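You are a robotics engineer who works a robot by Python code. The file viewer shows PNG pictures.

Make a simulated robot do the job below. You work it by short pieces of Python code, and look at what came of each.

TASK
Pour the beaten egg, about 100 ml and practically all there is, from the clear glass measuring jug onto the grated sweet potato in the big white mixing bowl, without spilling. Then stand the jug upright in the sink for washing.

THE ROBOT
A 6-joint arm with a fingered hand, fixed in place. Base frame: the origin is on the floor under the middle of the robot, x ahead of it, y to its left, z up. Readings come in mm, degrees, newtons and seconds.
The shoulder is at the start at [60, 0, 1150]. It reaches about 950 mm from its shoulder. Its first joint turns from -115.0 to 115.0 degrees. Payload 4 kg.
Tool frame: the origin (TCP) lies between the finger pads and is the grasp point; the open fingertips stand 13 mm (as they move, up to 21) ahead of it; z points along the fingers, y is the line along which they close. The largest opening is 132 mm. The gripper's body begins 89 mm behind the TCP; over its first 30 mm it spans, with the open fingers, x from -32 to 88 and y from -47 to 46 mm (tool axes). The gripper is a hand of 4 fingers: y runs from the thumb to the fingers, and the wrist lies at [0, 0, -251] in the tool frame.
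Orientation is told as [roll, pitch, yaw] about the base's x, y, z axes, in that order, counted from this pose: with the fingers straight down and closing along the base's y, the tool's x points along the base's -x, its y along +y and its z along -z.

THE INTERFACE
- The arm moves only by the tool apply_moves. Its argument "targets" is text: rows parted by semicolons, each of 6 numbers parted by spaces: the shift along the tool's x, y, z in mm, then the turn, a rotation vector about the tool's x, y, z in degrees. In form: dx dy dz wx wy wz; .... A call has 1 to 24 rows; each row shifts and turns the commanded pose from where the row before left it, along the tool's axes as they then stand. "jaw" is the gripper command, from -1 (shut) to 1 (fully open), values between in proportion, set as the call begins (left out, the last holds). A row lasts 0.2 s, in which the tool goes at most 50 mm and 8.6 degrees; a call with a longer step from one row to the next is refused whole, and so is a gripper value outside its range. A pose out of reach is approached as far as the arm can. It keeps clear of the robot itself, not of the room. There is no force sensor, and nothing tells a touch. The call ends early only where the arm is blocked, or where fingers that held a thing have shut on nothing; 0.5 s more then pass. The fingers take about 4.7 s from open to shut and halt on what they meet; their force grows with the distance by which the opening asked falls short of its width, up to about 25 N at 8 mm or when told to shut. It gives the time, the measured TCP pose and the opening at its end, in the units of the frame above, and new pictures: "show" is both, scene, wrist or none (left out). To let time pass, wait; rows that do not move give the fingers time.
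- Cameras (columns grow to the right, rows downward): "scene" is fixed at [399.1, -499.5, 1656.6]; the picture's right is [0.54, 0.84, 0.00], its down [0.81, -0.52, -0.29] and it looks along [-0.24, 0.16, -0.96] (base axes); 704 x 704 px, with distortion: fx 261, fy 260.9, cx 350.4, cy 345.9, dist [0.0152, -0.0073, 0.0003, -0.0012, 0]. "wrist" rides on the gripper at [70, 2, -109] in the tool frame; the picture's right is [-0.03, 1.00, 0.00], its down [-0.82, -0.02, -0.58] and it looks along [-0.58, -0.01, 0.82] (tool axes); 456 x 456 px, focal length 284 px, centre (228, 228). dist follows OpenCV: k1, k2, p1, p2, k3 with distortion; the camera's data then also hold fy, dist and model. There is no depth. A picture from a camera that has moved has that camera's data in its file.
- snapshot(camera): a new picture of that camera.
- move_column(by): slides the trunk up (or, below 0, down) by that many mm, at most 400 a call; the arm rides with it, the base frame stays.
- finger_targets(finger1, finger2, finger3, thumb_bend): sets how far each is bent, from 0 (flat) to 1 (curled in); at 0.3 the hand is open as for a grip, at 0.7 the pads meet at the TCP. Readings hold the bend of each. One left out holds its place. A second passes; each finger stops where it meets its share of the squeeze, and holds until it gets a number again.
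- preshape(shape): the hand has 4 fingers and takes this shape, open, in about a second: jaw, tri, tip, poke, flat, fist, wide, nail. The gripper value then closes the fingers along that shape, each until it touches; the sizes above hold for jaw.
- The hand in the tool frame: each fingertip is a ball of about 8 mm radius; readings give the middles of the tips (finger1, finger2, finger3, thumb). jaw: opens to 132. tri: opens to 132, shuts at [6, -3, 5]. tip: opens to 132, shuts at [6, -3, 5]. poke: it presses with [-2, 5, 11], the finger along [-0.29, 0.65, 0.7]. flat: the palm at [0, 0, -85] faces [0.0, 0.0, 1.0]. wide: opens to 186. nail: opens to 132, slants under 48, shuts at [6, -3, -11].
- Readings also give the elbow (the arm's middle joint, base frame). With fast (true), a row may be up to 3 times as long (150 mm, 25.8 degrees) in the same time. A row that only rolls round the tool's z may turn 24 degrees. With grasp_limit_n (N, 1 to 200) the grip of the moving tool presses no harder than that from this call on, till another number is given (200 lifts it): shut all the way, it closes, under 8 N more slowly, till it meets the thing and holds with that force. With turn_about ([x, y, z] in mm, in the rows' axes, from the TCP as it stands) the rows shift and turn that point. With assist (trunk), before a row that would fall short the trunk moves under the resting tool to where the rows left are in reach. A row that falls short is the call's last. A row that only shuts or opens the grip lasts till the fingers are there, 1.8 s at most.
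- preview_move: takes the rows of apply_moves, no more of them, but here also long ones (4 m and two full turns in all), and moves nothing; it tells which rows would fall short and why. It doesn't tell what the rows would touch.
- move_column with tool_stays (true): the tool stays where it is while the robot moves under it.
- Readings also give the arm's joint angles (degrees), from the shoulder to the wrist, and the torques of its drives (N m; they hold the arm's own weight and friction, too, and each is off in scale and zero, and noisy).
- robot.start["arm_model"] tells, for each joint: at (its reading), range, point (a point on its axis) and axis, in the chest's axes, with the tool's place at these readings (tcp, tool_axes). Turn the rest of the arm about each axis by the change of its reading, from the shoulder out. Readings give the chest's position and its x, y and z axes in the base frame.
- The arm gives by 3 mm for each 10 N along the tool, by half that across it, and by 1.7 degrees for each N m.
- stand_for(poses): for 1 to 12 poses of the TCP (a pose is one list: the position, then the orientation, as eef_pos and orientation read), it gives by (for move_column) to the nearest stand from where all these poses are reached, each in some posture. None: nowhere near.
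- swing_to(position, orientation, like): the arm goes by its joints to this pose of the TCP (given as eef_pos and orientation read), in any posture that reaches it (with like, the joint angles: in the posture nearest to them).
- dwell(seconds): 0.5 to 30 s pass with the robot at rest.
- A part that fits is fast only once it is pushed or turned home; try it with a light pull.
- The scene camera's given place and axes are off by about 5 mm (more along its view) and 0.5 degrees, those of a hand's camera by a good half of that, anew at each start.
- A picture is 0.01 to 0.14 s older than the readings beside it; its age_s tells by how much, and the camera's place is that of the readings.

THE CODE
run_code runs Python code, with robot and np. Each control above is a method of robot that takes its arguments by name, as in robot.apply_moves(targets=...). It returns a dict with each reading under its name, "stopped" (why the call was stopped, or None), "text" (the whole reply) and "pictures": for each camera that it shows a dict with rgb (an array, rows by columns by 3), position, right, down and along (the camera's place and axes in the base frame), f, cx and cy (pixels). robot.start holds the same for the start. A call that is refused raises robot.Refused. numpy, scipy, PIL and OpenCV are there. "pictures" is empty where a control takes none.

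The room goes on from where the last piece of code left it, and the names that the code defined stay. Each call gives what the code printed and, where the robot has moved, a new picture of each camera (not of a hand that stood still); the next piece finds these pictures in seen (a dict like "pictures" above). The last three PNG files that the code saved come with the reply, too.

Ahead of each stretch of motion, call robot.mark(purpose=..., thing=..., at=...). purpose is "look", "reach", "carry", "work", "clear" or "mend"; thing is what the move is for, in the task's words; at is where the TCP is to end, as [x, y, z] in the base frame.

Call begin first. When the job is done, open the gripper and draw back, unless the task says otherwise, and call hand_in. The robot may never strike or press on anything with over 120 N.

Request:
begin()

```text
The code runs in /workdir/runs/start0.
t: 0.0
eef_pos: [182.3, -366.1, 1321.1]
orientation: [0.0, 0.0, 0.1]
gripper_width: 131.9
shape: jaw
bend: [0.3, 0.3, 0.3, 0.3]
fingertips: [[16.9, 74.5, 4.8], [-18.3, 74.1, 4.6], [-18.3, -74.8, 4.8], [17.6, -73.8, 5.0]]
joint angles: [71.4, 7.3, 0.0, 82.4, 0.0, 90.4, -161.5]
joint torques: [0.36, -6.34, 0.39, -8.1, 0.08, -0.07, -0.06]
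elbow: [87.8, -82.0, 1532.0]
trunk travel left (down, up): [-857.0, 133.0]
chest position: [0.5, 0.4, 1150.7]
chest axes: [[1.0, 0.0, 0.0], [0.0, 1.0, 0.0], [0.0, 0.0, 1.0]]
at 0 s; pictures: scene, wrist
```

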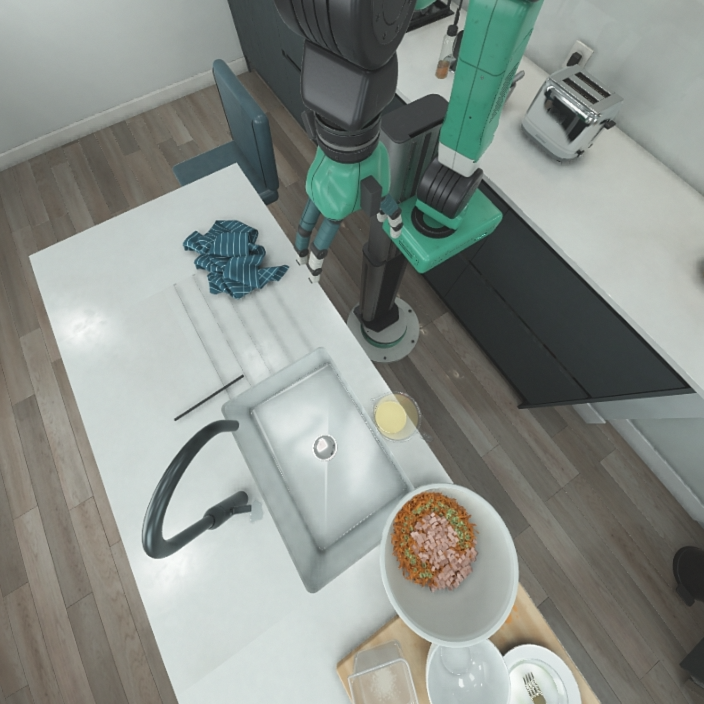

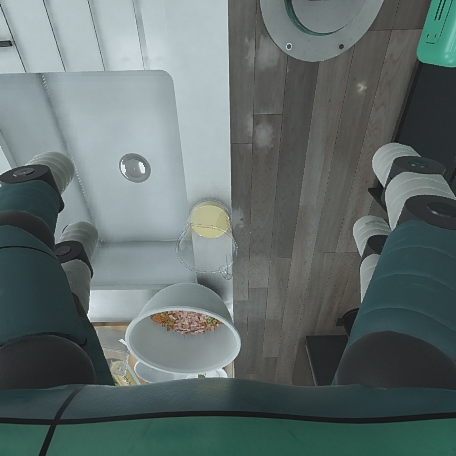

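```python
import numpy as np, cv2, json
from PIL import Image
s=robot.start
for k,v in s.items():
    if k not in('pictures','text'): print(k, v)
for c,p in s['pictures'].items():
    print(c,{k:v for k,v in p.items() if k!='rgb'})
S0=s['pictures']['scene'];W0=s['pictures']['wrist']
def crop(p,x0,y0,x1,y1,sc,name,grid=20):
    im=p['rgb'] if isinstance(p,dict) else p
    c=np.ascontiguousarray(im[y0:y1,x0:x1])
    c=cv2.resize(c,None,fx=sc,fy=sc,interpolation=cv2.INTER_CUBIC)
    if grid:
        for x in range((x0//grid+1)*grid,x1,grid):
            X=int((x-x0+0.5)*sc); cv2.line(c,(X,0),(X,8),(255,0,0),1); cv2.putText(c,str(x),(X-12,20),0,0.4,(255,0,0),1)
        for y in range((y0//grid+1)*grid,y1,grid):
            Y=int((y-y0+0.5)*sc); cv2.line(c,(0,Y),(8,Y),(255,0,0),1); cv2.putText(c,str(y),(10,Y+4),0,0.4,(255,0,0),1)
    Image.fromarray(c).save(name); return c
crop(S0,350,370,460,480,9,'a.png',10)
crop(W0,160,185,260,295,9,'b.png',10)
```

```text
stopped None
t 0.0
eef_pos [182.3, -366.1, 1321.1]
orientation [0.0, 0.0, 0.1]
gripper_width 131.9
shape jaw
bend [0.3, 0.3, 0.3, 0.3]
fingertips [[16.9, 74.5, 4.8], [-18.3, 74.1, 4.6], [-18.3, -74.8, 4.8], [17.6, -73.8, 5.0]]
joint angles [71.4, 7.3, 0.0, 82.4, 0.0, 90.4, -161.5]
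joint torques [0.36, -6.34, 0.39, -8.1, 0.08, -0.07, -0.06]
elbow [87.8, -82.0, 1532.0]
trunk travel left (down, up) [-857.0, 133.0]
chest position [0.5, 0.4, 1150.7]
chest axes [[1.0, 0.0, 0.0], [0.0, 1.0, 0.0], [0.0, 0.0, 1.0]]
arm_model {'at': [71.41, 7.25, 0.0, 82.39, 0.01, 90.36, -161.48], 'range': [[-112.0, 112.0], [-18.0, 155.0], [0.0, 0.0], [2.0, 147.0], [-164.0, 164.0], [-115.0, 115.0], [-172.0, 172.0]], 'point': [[60.0, 0.0, -100.0], [60.0, 0.0, 0.0], [64.7, -14.0, 116.0], [87.5, -81.7, 382.0], [118.0, -172.5, 419.9], [183.1, -366.0, 421.2], [183.1, -365.9, 351.2]], 'axis': [[0.0, 0.0, -1.0], [0.9478, 0.3188, 0.0], [0.0, 0.0, 0.0], [0.9478, 0.3188, 0.0], [0.3188, -0.9478, 0.0063], [0.9478, 0.3188, 0.0002], [0.0002, 0.0001, -1.0]], 'slides': [False, False, False, False, False, False, False], 'tcp': [183.1, -365.9, 169.8], 'tool_axes': [[-1.0, -0.0013, -0.0002], [-0.0013, 1.0, 0.0001], [0.0002, 0.0001, -1.0]]}
scene {'position': array([ 399.1, -499.5, 1656.6]), 'right': array([0.5401, 0.8416, 0.    ]), 'down': array([ 0.806 , -0.5172, -0.2878]), 'along': array([-0.2422,  0.1554, -0.9577]), 'f': 261.0, 'cx': 350.4, 'cy': 345.9, 'fy': 260.9, 'dist': array([ 0.0152, -0.0073,  0.0003, -0.0012,  0.    ]), 'model': 'radial', 'age_s': 0.104}
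wrist {'position': array([ 114.9, -365.3, 1429.9]), 'right': array([ 2.410e-02,  9.997e-01, -3.000e-04]), 'down': array([ 0.8172, -0.0196,  0.5761]), 'along': array([ 0.5759, -0.0142, -0.8174]), 'f': 283.7, 'cx': 228.0, 'cy': 228.0, 'age_s': 0.101}
at 0 s; pictures: a.png, b.png
```

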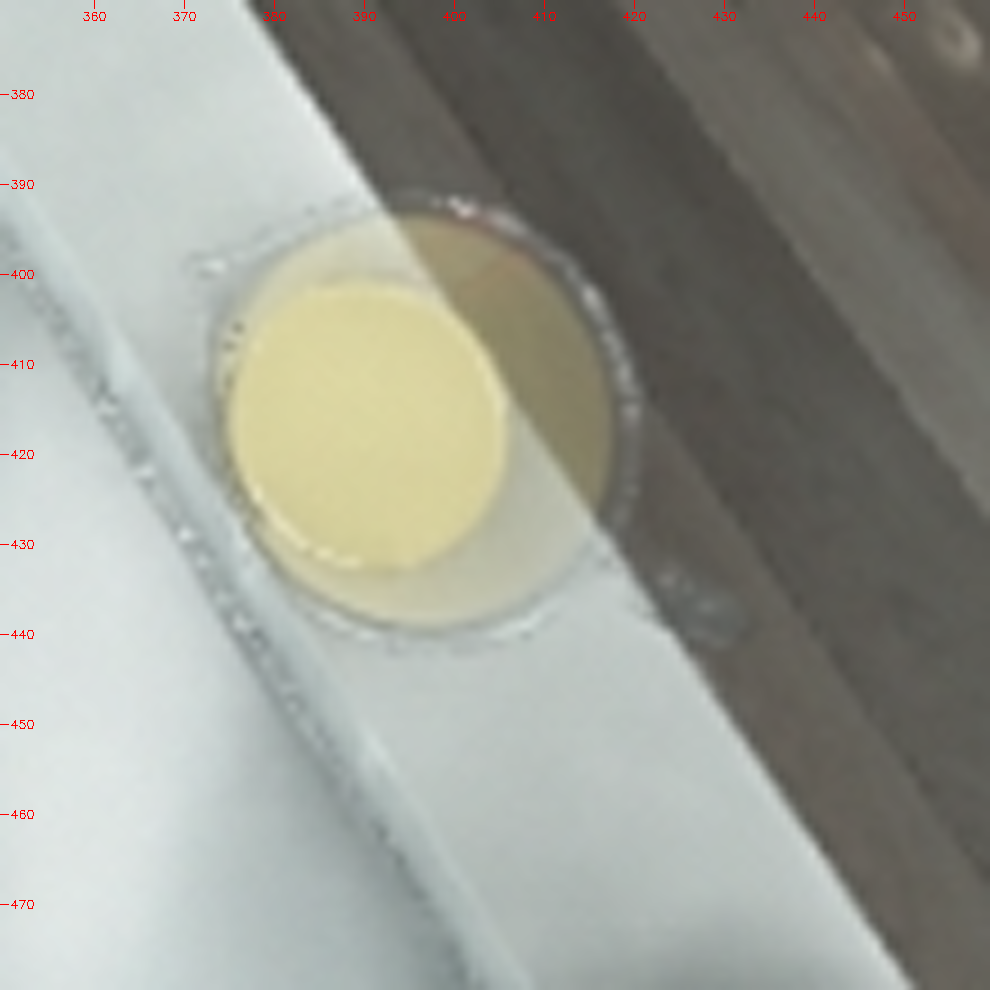

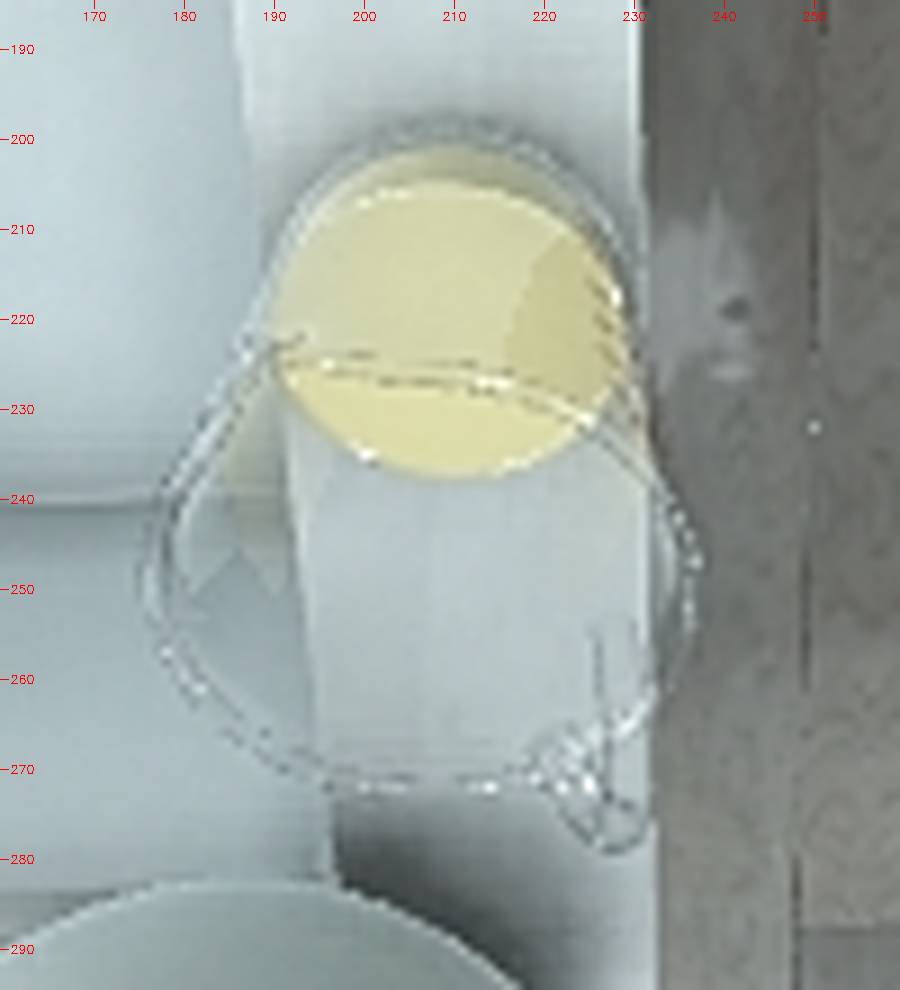

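```python
def ray(p,u,v):
    if 'dist' in p:
        K=np.array([[p['f'],0,p['cx']],[0,p['fy'],p['cy']],[0,0,1]])
        xy=cv2.undistortPoints(np.array([[[u,v]]],float),K,np.array(p['dist']))[0,0]
    else: xy=[(u-p['cx'])/p['f'],(v-p['cy'])/p['f']]
    d=xy[0]*np.array(p['right'])+xy[1]*np.array(p['down'])+np.array(p['along'])
    return np.array(p['position']),d/np.linalg.norm(d)
def proj(p,P):
    P=np.atleast_2d(P).astype(float)-p['position']
    c=np.stack([P@p['right'],P@p['down'],P@p['along']],1)
    K=np.array([[p['f'],0,p['cx']],[0,p.get('fy',p['f']),p['cy']],[0,0,1]])
    return cv2.projectPoints(c,np.zeros(3),np.zeros(3),K,np.array(p.get('dist',np.zeros(5)),float))[0][:,0]
def onz(p,u,v,z):
    o,d=ray(p,u,v); return o+d*(z-o[2])/d[2]
def tri(*obs):
    A=np.zeros((3,3));b=np.zeros(3);rs=[]
    for p,u,v in obs:
        o,d=ray(p,u,v);M=np.eye(3)-np.outer(d,d);A+=M;b+=M@o;rs.append((o,M))
    X=np.linalg.solve(A,b);return X.round(1),[round(float(np.linalg.norm(M@(X-o))),1) for o,M in rs]
def avg(cam,n=8):
    ps=[]
    for i in range(n):
        r=robot.snapshot(camera=cam); ps.append(r['pictures'][cam])
    p=dict(ps[-1]); p['rgb']=np.mean([q['rgb'].astype(float) for q in ps],0).round().astype(np.uint8); return p
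S0=avg('scene');W0=avg('wrist')
print('egg',tri((S0,390.3,417),(W0,209.7,221)))
print('spout',tri((S0,371,398.5),(W0,188.5,221.5)))
print('handle',tri((S0,430,438),(W0,228,277)))
print('drain',tri((S0,325,447),(W0,134.5,167.5)))
crop(S0,200,320,540,704,3,'a.png',20)
crop(W0,0,40,280,400,3,'b.png',20)
crop(S0,350,370,460,480,9,'c.png',10)
```

```text
egg (array([ 438.2, -406.2,  948.1]), [4.9, 4.9])
spout (array([ 374.9, -432.6, 1043. ]), [4.4, 4.4])
handle (array([ 519.3, -369.4, 1028.3]), [6.2, 6.2])
drain (array([ 411. , -613.5,  729. ]), [5.5, 5.5])
at 0 s; pictures: a.png, b.png, c.png
```

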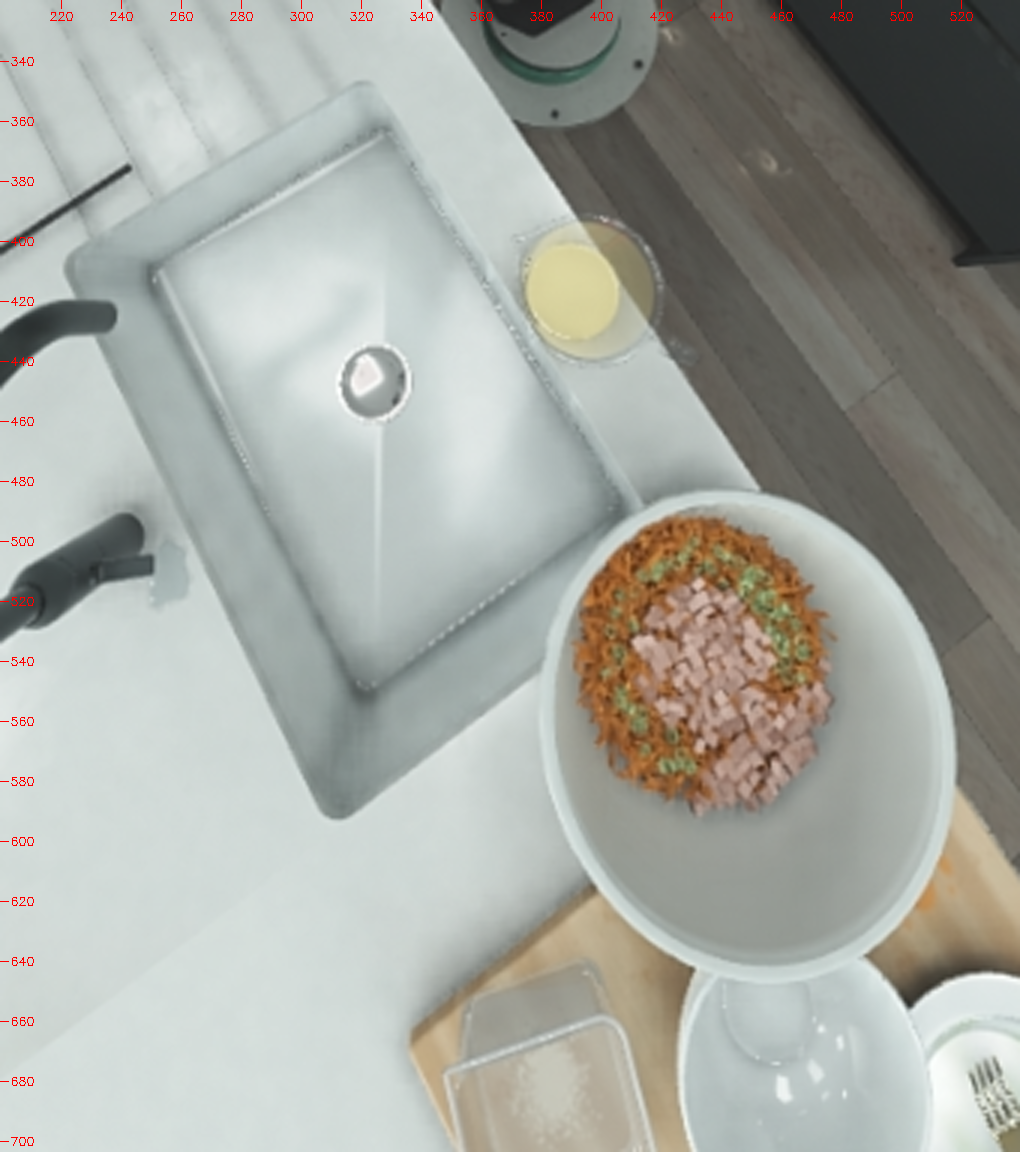

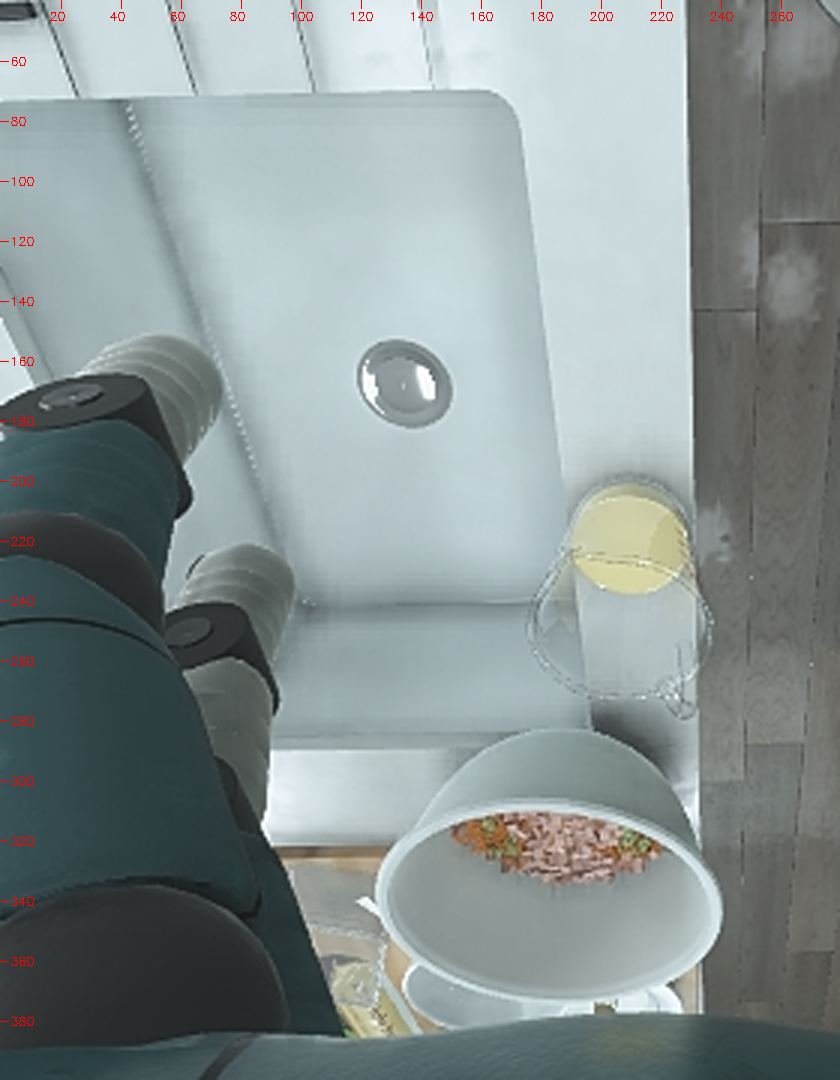

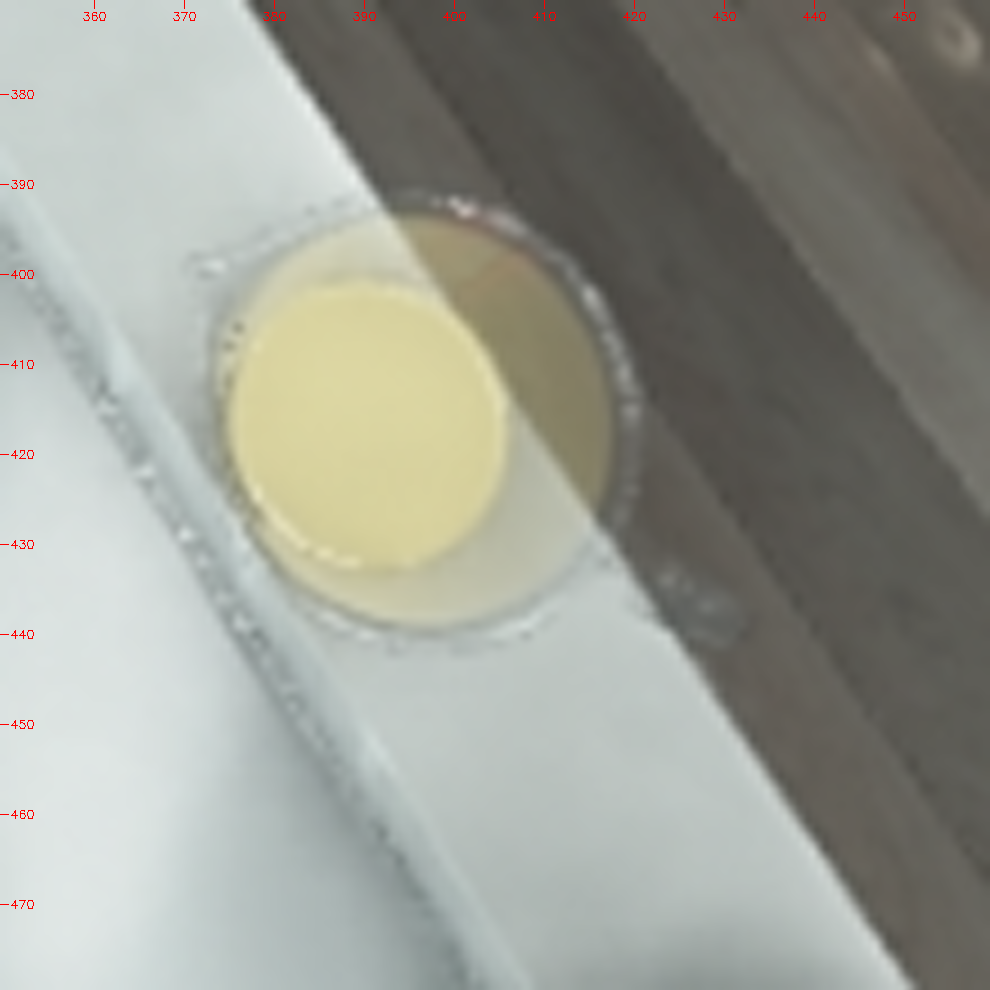

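```python
from scipy.optimize import least_squares
from scipy.spatial.transform import Rotation as Rot
def cp(X,Y,x0,y0,sc): return (x0+X/sc-0.5,y0+Y/sc-0.5)
def fitcirc(obs,x0):
    def res(q):
        out=[]
        for p,pts in obs:
            for u,v in pts:
                P=onz(p,u,v,q[2]); out.append(np.hypot(P[0]-q[0],P[1]-q[1])-q[3])
        return out
    r=least_squares(res,x0); return r.x.round(1),np.round(r.fun,1)
def fitz(p,pts,z):
    P=np.array([onz(p,u,v,z) for u,v in pts])
    r=least_squares(lambda q:np.hypot(P[:,0]-q[0],P[:,1]-q[1])-q[2],[P[:,0].mean(),P[:,1].mean(),50]); return r.x.round(1),np.abs(r.fun).max().round(1)
rimS=[cp(*a,350,370,9) for a in [(420,188),(520,212),(600,290),(640,410),(625,520),(520,640),(420,655),(310,622),(235,530),(205,400)]]
rimW=[cp(*a,160,185,9) for a in [(490,372),(590,408),(670,490),(702,580),(680,665),(490,792),(380,792),(270,765),(180,685),(140,580)]]
eggS=[cp(*a,350,370,9) for a in [(355,282),(450,310),(508,420),(470,530),(385,572),(280,530),(228,420),(270,315)]]
eggW=[cp(*a,160,185,9) for a in [(440,180),(550,210),(628,330),(570,435),(450,480),(340,442),(270,330),(320,228)]]
bowlS=[cp(*a,200,320,3) for a in [(720,489),(830,520),(915,620),(957,770),(915,905),(780,982),(660,942),(575,840),(540,700),(575,570),(640,510)]]
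bowlW=[cp(*a,0,40,3) for a in [(540,797),(640,815),(722,910),(670,982),(570,1002),(450,977),(375,890),(430,820)]]
print('rim',fitcirc([(S0,rimS),(W0,rimW)],[440,-405,1040,55]))
print('egg',fitcirc([(S0,eggS),(W0,eggW)],[440,-405,940,40]))
print('bowl',fitcirc([(S0,bowlS),(W0,bowlW)],[740,-455,1040,130]))
for z in (1030,1040,1050): print('rim',z,fitz(S0,rimS,z),fitz(W0,rimW,z))
for z in (930,940,950): print('egg',z,fitz(S0,eggS,z),fitz(W0,eggW,z))
for z in (1060,1070,1080,1090): print('bowl',z,fitz(S0,bowlS,z),fitz(W0,bowlW,z))
for z in (900,915,930):
    print(z,'sink S',[onz(S0,*cp(*a,200,320,3),z)[:2].round() for a in [(330,88),(90,245),(72,290),(315,805),(365,808),(530,685),(640,500),(385,105)]])
    print(z,'sink W',[onz(W0,*cp(*a,0,40,3),z)[:2].round() for a in [(470,89),(20,101),(522,150),(590,720),(290,750),(490,748),(0,290)]])
    print(z,'edge',[onz(S0,*cp(*a,200,320,3),z)[:2].round() for a in [(440,0),(760,490)]],[onz(W0,*cp(*a,0,40,3),z)[:2].round() for a in [(686,0),(699,800)]])
print(proj(S0,[0,0,0]),proj(W0,[0,0,0]))
crop(S0,270,150,440,380,5,'a.png',10)
crop(S0,120,350,300,590,4,'b.png',10)
```

```text
rim (array([ 437.2, -405.7, 1045. ,   55.4]), array([ 2.2,  5.1,  5. ,  4.1,  3.7,  3.2,  0.7, -0.6, -4.4, -5.3,  1.7,
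        0.2, -3.7, -5.7, -7.9, -5.3, -3. ,  1.8,  3.3,  5.2]))
egg (array([ 436.9, -405.9,  951.9,   40.5]), array([ 0.6,  4.4,  5.2,  3. ,  0.1, -4.9, -5. , -1.9,  1.8, -1.6, -5.1,
       -6.2, -0.6,  1.9,  4.9,  3.4]))
bowl (array([ 710.8, -476.9, 1046.6,  133.7]), array([ 0. ,  2.9,  1. ,  5. ,  3.9,  0.3, -4.5, -6.3, -3.3, -0.2, -0.4,
        1.5, -0.3, -8.5, -2.8, -1. ,  2.6,  6.4,  3.8]))
rim 1030 (array([ 440.4, -399.1,   57.5]), np.float64(1.5)) (array([ 445.7, -413.4,   57.1]), np.float64(1.5))
rim 1040 (array([ 439.7, -400.7,   56.6]), np.float64(1.5)) (array([ 437.4, -412.2,   55.7]), np.float64(1.4))
rim 1050 (array([ 439. , -402.3,   55.7]), np.float64(1.4)) (array([ 429.2, -411. ,   54.2]), np.float64(1.4))
egg 930 (array([ 440. , -397.9,   41.8]), np.float64(0.7)) (array([ 449.9, -413.1,   41.9]), np.float64(1.3))
egg 940 (array([ 439.5, -399.3,   41.2]), np.float64(0.7)) (array([ 443.2, -412.1,   41. ]), np.float64(1.3))
egg 950 (array([ 438.9, -400.7,   40.6]), np.float64(0.7)) (array([ 436.5, -411.2,   40.2]), np.float64(1.2))
bowl 1060 (array([ 705.3, -473.6,  130.7]), np.float64(2.9)) (array([ 688.6, -478.6,  129. ]), np.float64(2.6))
bowl 1070 (array([ 700.1, -474. ,  128.5]), np.float64(2.9)) (array([ 673.1, -475.5,  125.5]), np.float64(2.6))
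bowl 1080 (array([ 695. , -474.5,  126.3]), np.float64(2.8)) (array([ 657.6, -472.5,  122.1]), np.float64(2.5))
bowl 1090 (array([ 689.9, -474.9,  124.1]), np.float64(2.8)) (array([ 642. , -469.4,  118.6]), np.float64(2.4))
900 sink S [array([ 149., -485.]), array([ 160., -753.]), array([ 189., -785.]), array([ 650., -788.]), array([ 673., -756.]), array([ 675., -602.]), array([ 616., -445.]), array([ 194., -448.])]
900 sink W [array([ 167., -484.]), array([ 167., -733.]), array([ 198., -460.]), array([ 651., -462.]), array([ 683., -735.]), array([ 684., -555.]), array([ 269., -795.])]
900 edge [array([ 128., -341.]), array([ 665., -353.])] [array([ 129., -366.]), array([ 760., -368.])]
915 sink S [array([ 154., -486.]), array([ 165., -748.]), array([ 193., -779.]), array([ 645., -782.]), array([ 667., -751.]), array([ 670., -600.]), array([ 611., -447.]), array([ 198., -449.])]
915 sink W [array([ 166., -481.]), array([ 165., -723.]), array([ 196., -457.]), array([ 636., -459.]), array([ 667., -724.]), array([ 668., -549.]), array([ 265., -782.])]
915 edge [array([ 134., -344.]), array([ 660., -356.])] [array([ 129., -366.]), array([ 741., -368.])]
930 sink S [array([ 159., -486.]), array([ 170., -743.]), array([ 197., -773.]), array([ 640., -776.]), array([ 662., -746.]), array([ 665., -598.]), array([ 607., -448.]), array([ 202., -450.])]
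930 sink W [array([ 164., -478.]), array([ 164., -712.]), array([ 193., -455.]), array([ 621., -456.]), array([ 651., -714.]), array([ 652., -544.]), array([ 260., -770.])]
930 edge [array([ 139., -348.]), array([ 655., -359.])] [array([ 129., -366.]), array([ 723., -368.])]
[[380.75359252 330.60414201]] [[321.80050958 -11.07582562]]
at 0 s; pictures: a.png, b.png
```

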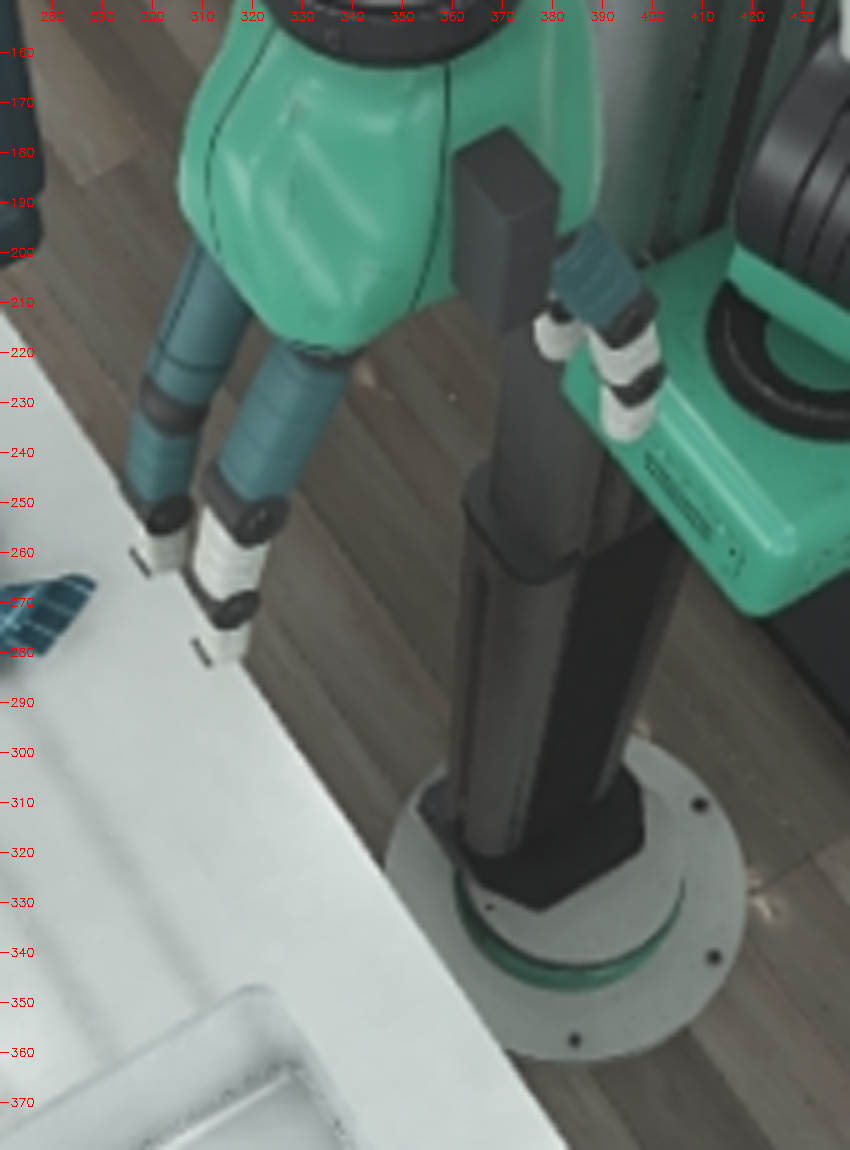

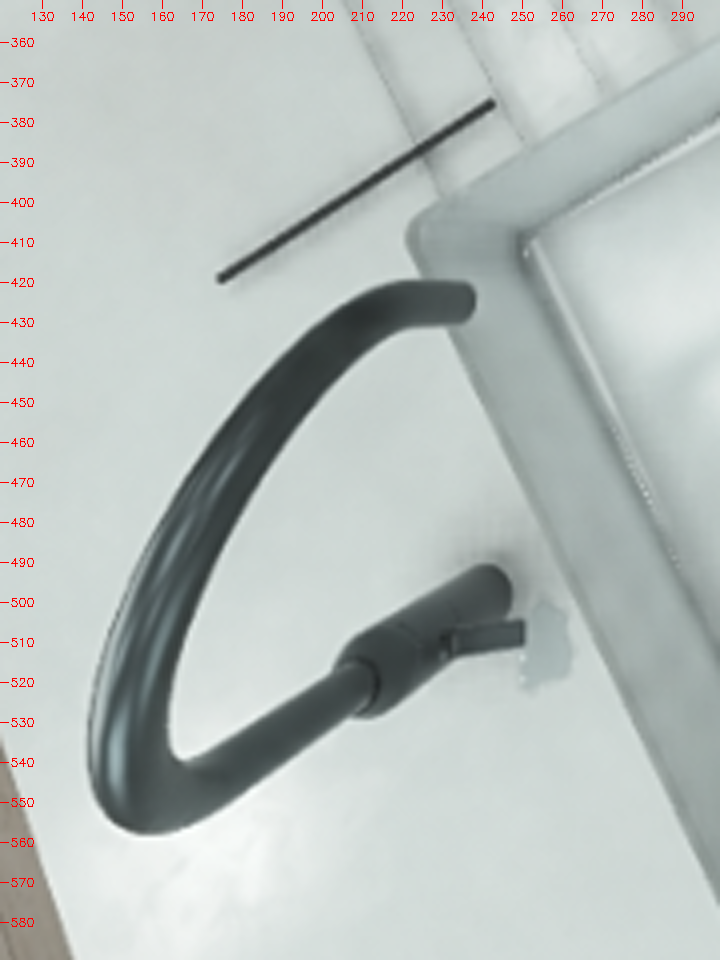

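```python
R0=np.diag([-1.,1,-1])
def o2R(o): return Rot.from_euler('xyz',o,degrees=True).as_matrix()@R0
def R2o(R): return Rot.from_matrix(R@R0.T).as_euler('xyz',degrees=True)
P_s=np.array(s['eef_pos']);R_s=o2R(s['orientation'])
def ontoolx(p,u,v,x,P=P_s,R=R_s):
    o,d=ray(p,u,v);o=R.T@(o-P);d=R.T@d;return (o+d*(x-o[0])/d[0]).round(1)
for nm,uv,x in [('L dist',(24,175),27),('R dist',(425,165),27),('R mid',(437,212),28),('L2 dist',(63,250),-9),('Ltip',(52,171),18),('Rtip',(394,163),18),('L2tip',(82,237),-18),('R2tip',(369,232),-18)]:
    print(nm,ontoolx(W0,*uv,x))
for nm,uv,x in [('f3 mid',(258,520),-28),('f3 dist',(237,608),-27),('f3 tip',(222,645),-18),('f3 base',(320,345),-18),('th dist',(168,516),9),('th mid',(175,405),18),('f2 mid',(632,318),-28),('f2 dist',(645,385),-27),('f2 tip',(628,420),-18)]:
    print(nm,ontoolx(S0,*cp(*uv,270,150,5),x))
tips=np.array(s['fingertips'])@R_s.T+P_s
print((proj(S0,tips)-[270,150]+.5)*5, proj(W0,tips))
crop(W0,0,120,456,456,2,'a.png',20)
for z in (1100,1150,1200): print('tap outlet',onz(S0,234,425,z).round())
print('tap base',onz(S0,240,498,915).round())
print('sink floor corners',[onz(S0,*cp(*a,200,320,3),732).round() for a in [(385,130),(152,275),(365,700),(625,510)]])
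print('sink floor W',[onz(W0,*cp(*a,0,40,3),732).round() for a in [(128,105),(300,603),(520,603)]])
```

```text
L dist [ 27.  -72.  -16.5]
R dist [ 27.   67.9 -16.2]
R mid [ 28.   52.8 -47.8]
L2 dist [ -9.  -72.3 -14.2]
Ltip [ 18.  -77.9   7.7]
Rtip [18.  71.2  7.4]
L2tip [-18.  -76.    7.1]
R2tip [-18.   69.4   6.4]
f3 mid [-28.  -55.1 -60.6]
f3 dist [-27.  -65.  -29.2]
f3 tip [-18.  -68.6  -1.5]
f3 base [-18.  -28.6 -92.7]
th dist [  9.  -65.8 -27.7]
th mid [ 18.  -53.3 -53.8]
f2 mid [-28.   57.9 -60.4]
f2 dist [-27.   69.8 -28.2]
f2 tip [-18.   75.7  -1.2]
[[557.58030405 357.67799126]
 [621.1804521  436.24687425]
 [207.20581221 667.36431259]
 [149.46489909 576.48291781]] [[403.8675895  167.59027598]
 [379.79457654 234.36375647]
 [ 82.66126719 240.22367107]
 [ 58.54111794 174.19599117]]
tap outlet [ 272. -699. 1100.]
tap outlet [ 283. -681. 1150.]
tap outlet [ 295. -663. 1200.]
tap base [ 398. -827.  915.]
sink floor corners [array([ 175., -453.,  732.]), array([ 176., -765.,  732.]), array([ 659., -769.,  732.]), array([ 663., -452.,  732.])]
sink floor W [array([ 188., -772.,  732.]), array([ 645., -778.,  732.]), array([ 650., -550.,  732.])]
at 0 s; pictures: a.png
```

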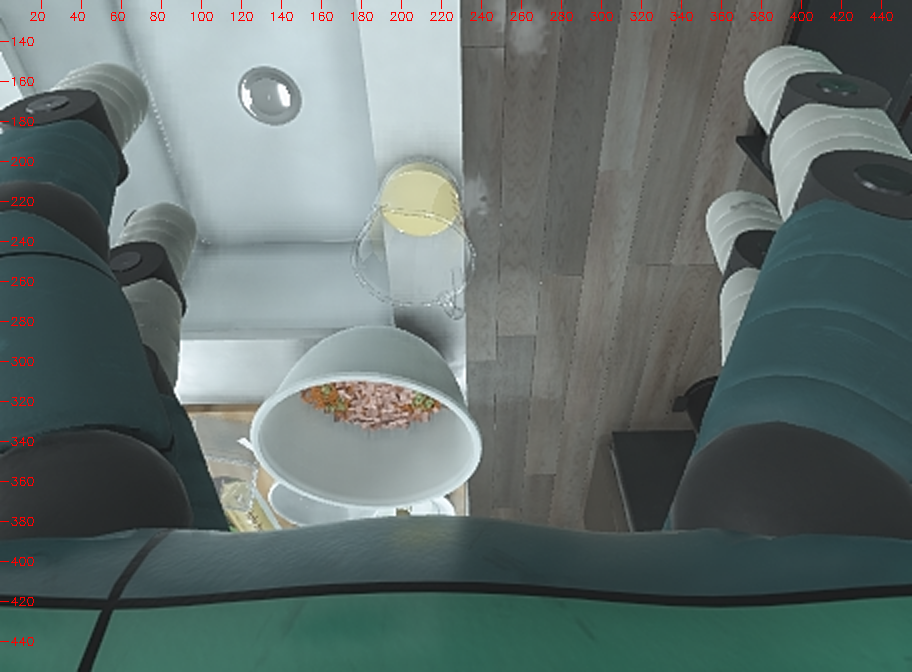

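```python
AM=s['arm_model']
def fk(q,chest=1150.7):
    R=np.eye(3);t=np.zeros(3)
    for i in range(7):
        a=np.array(AM['axis'][i],float)
        if not a.any(): continue
        Ri=Rot.from_rotvec(a/np.linalg.norm(a)*np.radians(q[i]-AM['at'][i])).as_matrix();p=np.array(AM['point'][i])
        t=t+R@(p-Ri@p);R=R@Ri
    return R@np.array(AM['tcp'])+t+[0,0,chest],R@np.array(AM['tool_axes']).T
def ik(P,R,q0,chest=1150.7):
    idx=[0,1,3,4,5,6]
    def res(x):
        q=np.zeros(7);q[idx]=x;p,r=fk(q,chest)
        return np.r_[p-P,200*Rot.from_matrix(r@R.T).as_rotvec(),0.002*(x-np.array(q0)[idx])]
    r=least_squares(res,np.array(q0,float)[idx]);q=np.zeros(7);q[idx]=r.x
    return q,np.linalg.norm(r.fun[:6])
def Rz(a): return Rot.from_euler('z',a,degrees=True).as_matrix()
def Ry(a): return Rot.from_euler('y',a,degrees=True).as_matrix()
# jug frame: origin rim centre, x to the spout, z up.
ALPHA=25
R_jt=Ry(-ALPHA)@R0; p_jt=np.array([5.,0,-27]); LIP=np.array([68.,0,0])
def tool_from_jug(c,az,th,ref=np.zeros(3)):
    Rj=Rz(az)@Ry(th); return np.array(c)+Rj@(p_jt-ref),Rj@R_jt
Pg,Rg=tool_from_jug([437,-406,1043],204,0)
print(Pg,Rg.round(2),R2o(Rg))
q=[40,30,0,70,0,80,25]
def show(nm,P,R,ch):
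    global q
    q,e=ik(P,R,q,ch);w=P-251*R[:,2];print(nm,P.round(),q.round(),round(e,1),'wrist',w.round(),round(np.linalg.norm(w-[60,0,ch])))
show('pre',Pg-100*Rg[:,2],Rg,1150.7);show('grasp',Pg,Rg,1150.7)
B=np.array([710,-477.]);AZ=165;sd=np.array([np.cos(np.radians(AZ)),np.sin(np.radians(AZ))])
for th,off,z in [(20,235,1185),(35,170,1150),(45,125,1125),(55,80,1095),(60,62,1080),(65,48,1072),(70,38,1066),(80,30,1060),(90,30,1055),(100,30,1055),(110,30,1055),(120,30,1060)]:
    show(th,*tool_from_jug(np.r_[B+off*sd,z],AZ,th,LIP),1270)
q=[60,70,0,50,0,30,0]
for z in (1100,950,860): show('sink',*tool_from_jug([290,-575,z],200,0),1270)
```

```text
[ 432.43227271 -408.03368322 1016.        ] [[ 0.83  0.41 -0.39]
 [ 0.37 -0.91 -0.17]
 [-0.42  0.   -0.91]] [   0.  -25. -156.]
pre [ 471. -391. 1107.] [ 34.  49.   0.  57. -21.  88.  35.] 0.0 wrist [ 568. -348. 1334.] 642
grasp [ 432. -408. 1016.] [ 38.  50.   0.  73. -23.  71.  38.] 0.0 wrist [ 529. -365. 1243.] 602
20 [ 549. -434. 1181.] [41. 68.  0. 20. -2. 97. 64.] 0.0 wrist [ 570. -440. 1431.] 692
35 [ 611. -450. 1164.] [41. 65.  0. 30.  4. 76. 63.] 0.0 wrist [ 568. -439. 1411.] 687
45 [ 651. -461. 1150.] [41. 65.  0. 35. 10. 62. 61.] 0.0 wrist [ 568. -439. 1386.] 681
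55 [ 689. -471. 1131.] [41. 66.  0. 39. 17. 48. 56.] 0.0 wrist [ 568. -439. 1348.] 676
60 [ 703. -475. 1121.] [41. 66.  0. 43. 23. 41. 51.] 0.0 wrist [ 564. -438. 1327.] 670
65 [ 713. -478. 1118.] [41. 66.  0. 48. 31. 33. 43.] 0.0 wrist [ 557. -436. 1310.] 662
70 [ 719. -479. 1116.] [42. 65.  0. 53. 44. 27. 30.] 0.0 wrist [ 547. -433. 1293.] 652
80 [ 717. -479. 1117.] [ 43.  63.   0.  64.  87.  23. -14.] 0.0 wrist [ 519. -426. 1261.] 626
90 [ 707. -476. 1118.] [ 44.  63.   0.  74. 122.  32. -50.] 0.0 wrist [ 487. -417. 1224.] 599
100 [ 696. -473. 1122.] [ 46.  64.   0.  80. 136.  46. -65.] 0.0 wrist [ 462. -411. 1187.] 581
110 [ 685. -470. 1123.] [ 47.  67.   0.  82. 143.  60. -72.] 0.0 wrist [ 443. -406. 1145.] 572
120 [ 673. -467. 1128.] [ 47.  71.   0.  82. 146.  73. -76.] 0.0 wrist [ 432. -402. 1106.] 572
sink [ 285. -577. 1073.] [ 59.  60.   0.  62. -27.  65.  24.] 0.0 wrist [ 385. -540. 1300.] 631
sink [ 285. -577.  923.] [ 59.  76.   0.  58. -30.  56.  30.] 0.0 wrist [ 385. -540. 1150.] 642
sink [ 285. -577.  833.] [ 59.  88.   0.  46. -31.  55.  31.] 0.0 wrist [ 385. -540. 1060.] 665
at 0 s; pictures: none, as the robot has not moved
```

```python
from scipy.spatial.transform import Slerp
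CMD=[P_s.copy(),R_s.copy()]
def rows_for(poses,start=None):
    P,R=start or CMD;out=[]
    for p,r in poses:
        out.append(np.r_[R.T@(p-P),Rot.from_matrix(R.T@r).as_rotvec(degrees=True)]);P,R=p,r
    return np.array(out)
def txt(rows): return '; '.join(' '.join('%.3f'%v for v in r) for r in rows)
def brief(r):
    print({k:r[k] for k in ('stopped','t','eef_pos','orientation','gripper_width','bend','fingertips','joint angles','joint torques','chest position')})
def go(poses,**kw):
    global CMD
    r=robot.apply_moves(targets=txt(rows_for(poses)),**kw)
    CMD=[poses[-1][0].copy(),poses[-1][1].copy()]
    brief(r);print('err',(np.array(r['eef_pos'])-CMD[0]).round(1),Rot.from_matrix(o2R(r['orientation'])@CMD[1].T).as_rotvec(degrees=True).round(2))
    return r
Ppre=Pg-100*Rg[:,2]
N=22;path=[]
for i in range(1,N+1):
    u=i/N
    C=np.array([420,-370,1260.])
    p=(1-u)**2*P_s+2*u*(1-u)*C+u*u*Ppre
    path.append((p,o2R([0,-25*u**2,-156*u])))
rw=rows_for(path);print(np.linalg.norm(rw[:,:3],axis=1).max(),np.linalg.norm(rw[:,3:],axis=1).max())
pv=robot.preview_move(targets=txt(rw));print(pv['text'])
```

```text
21.990745751101624 7.430199513443577
every row is in reach
fingertips at the last pose, as now bent (base frame): [[515.0, -453.0, 1094.0], [485.0, -466.0, 1109.0], [425.0, -331.0, 1109.0], [455.0, -317.0, 1094.0]]
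at 0 s; pictures: scene, wrist
```

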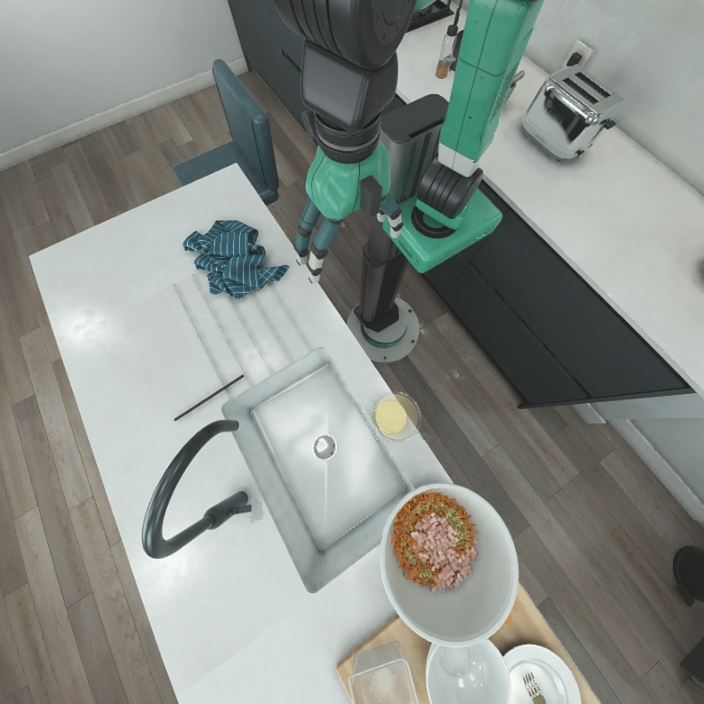

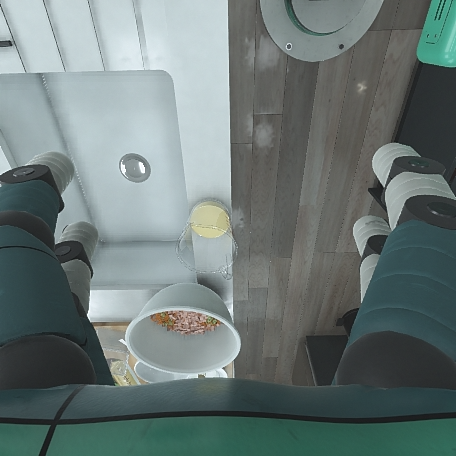

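```python
robot.mark(purpose='reach',thing='clear glass measuring jug',at=Pg.round().tolist())
r=robot.preshape(shape='wide');brief(r)
r1=go(path[:12],jaw=0.75,show='both');W1=r1['pictures']['wrist'];S1=r1['pictures']['scene']
r2=go(path[12:],show='both');W2=r2['pictures']['wrist'];S2=r2['pictures']['scene']
crop(W1,0,0,456,456,2,'a.png',20);crop(W2,0,0,456,456,2,'b.png',20)
```

```text
{'stopped': None, 't': 0.9, 'eef_pos': [182.3, -366.1, 1321.1], 'orientation': [0.0, 0.0, 0.1], 'gripper_width': 184.9, 'bend': [0.02, 0.02, 0.02, 0.0], 'fingertips': [[18.0, 102.2, -12.4], [-18.4, 102.4, -12.1], [-17.6, -102.8, -12.2], [18.3, -99.6, -13.8]], 'joint angles': [71.4, 7.3, 0.0, 82.4, 0.0, 90.4, -161.5], 'joint torques': [0.07, -6.88, -0.01, -7.71, 0.12, -0.12, 0.0], 'chest position': [0.5, 0.4, 1150.7]}
{'stopped': None, 't': 3.9, 'eef_pos': [387.4, -373.9, 1225.2], 'orientation': [0.0, -7.5, -84.9], 'gripper_width': 161.7, 'bend': [0.16, 0.16, 0.16, 0.08], 'fingertips': [[18.4, 89.4, -4.2], [-17.6, 88.7, -3.4], [-17.6, -88.6, -4.0], [17.8, -89.6, -4.7]], 'joint angles': [46.5, 20.4, 0.0, 82.1, -4.9, 71.8, -50.2], 'joint torques': [0.39, -10.08, 0.08, -7.99, 0.09, -0.21, -0.06], 'chest position': [0.2, 0.5, 1150.7]}
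err [ 1.3  1.5 -1.8] [-0.06 -0.01  0.19]
{'stopped': None, 't': 6.5, 'eef_pos': [471.0, -389.9, 1107.1], 'orientation': [-0.1, -24.8, -156.1], 'gripper_width': 161.7, 'bend': [0.16, 0.16, 0.16, 0.08], 'fingertips': [[18.4, 89.4, -4.2], [-17.6, 88.7, -3.4], [-17.6, -88.6, -4.0], [17.8, -89.6, -4.7]], 'joint angles': [34.4, 48.8, 0.0, 56.7, -20.9, 88.3, 34.8], 'joint torques': [-0.39, -14.55, 0.04, -7.55, -0.24, 0.15, 0.02], 'chest position': [0.2, 0.6, 1150.7]}
err [-0.   0.9  0.5] [ 0.16 -0.15 -0.14]
at 7 s; pictures: scene, wrist, a.png, b.png
```

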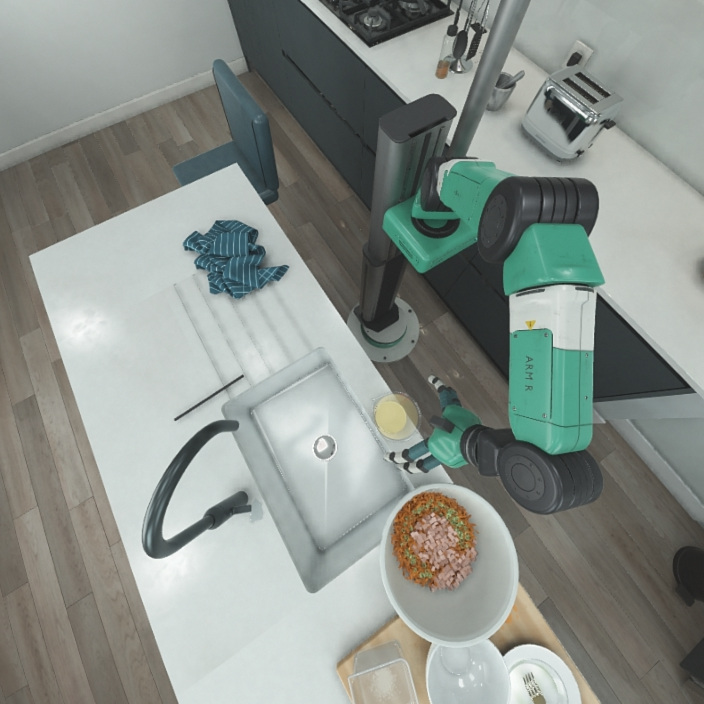

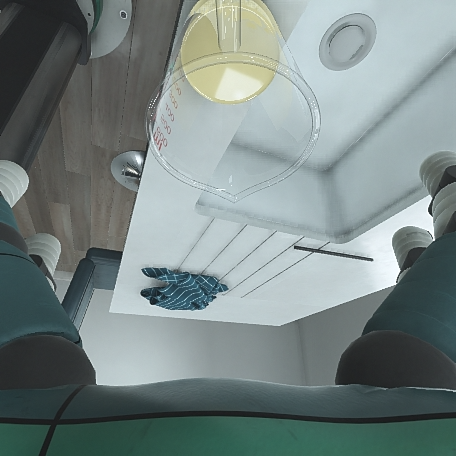

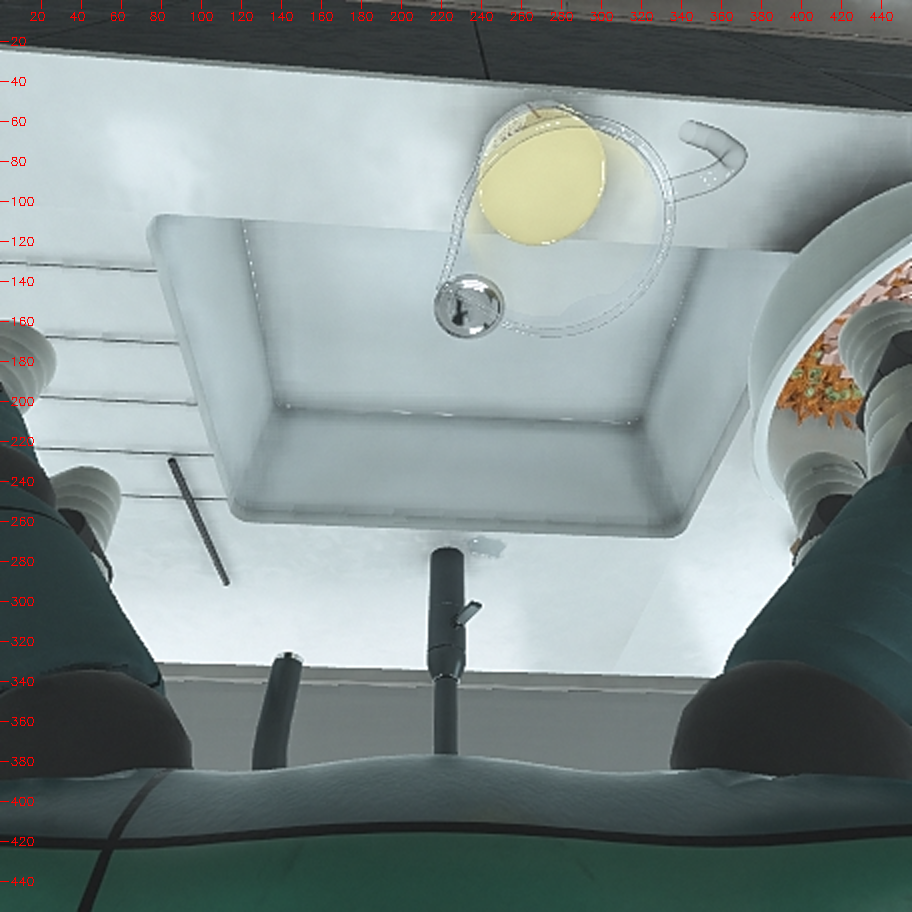

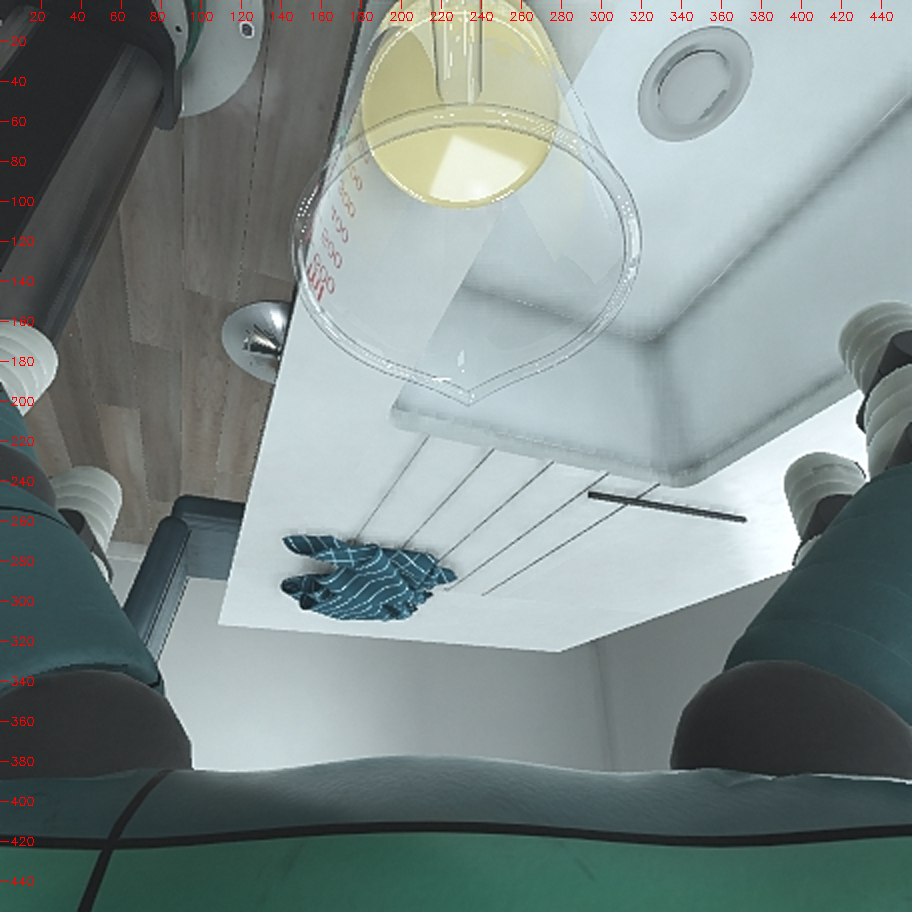

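```python
rs=robot.snapshot(camera='wrist');W2=rs['pictures']['wrist'];print({k:v for k,v in W2.items() if k!='rgb'},rs.get('eef_pos'))
crop(W1,205,35,385,180,6,'a.png',10);crop(W2,135,0,335,215,5,'b.png',10);crop(W1,360,80,456,260,6,'c.png',10)
```

```text
{'position': array([ 572.4, -348.7, 1176. ]), 'right': array([ 0.3843, -0.9232,  0.0084]), 'down': array([-0.4619, -0.1843,  0.8676]), 'along': array([-0.7994, -0.3373, -0.4972]), 'f': 283.7, 'cx': 228.0, 'cy': 228.0, 'age_s': 0.129} None
at 7 s; pictures: a.png, b.png, c.png
```

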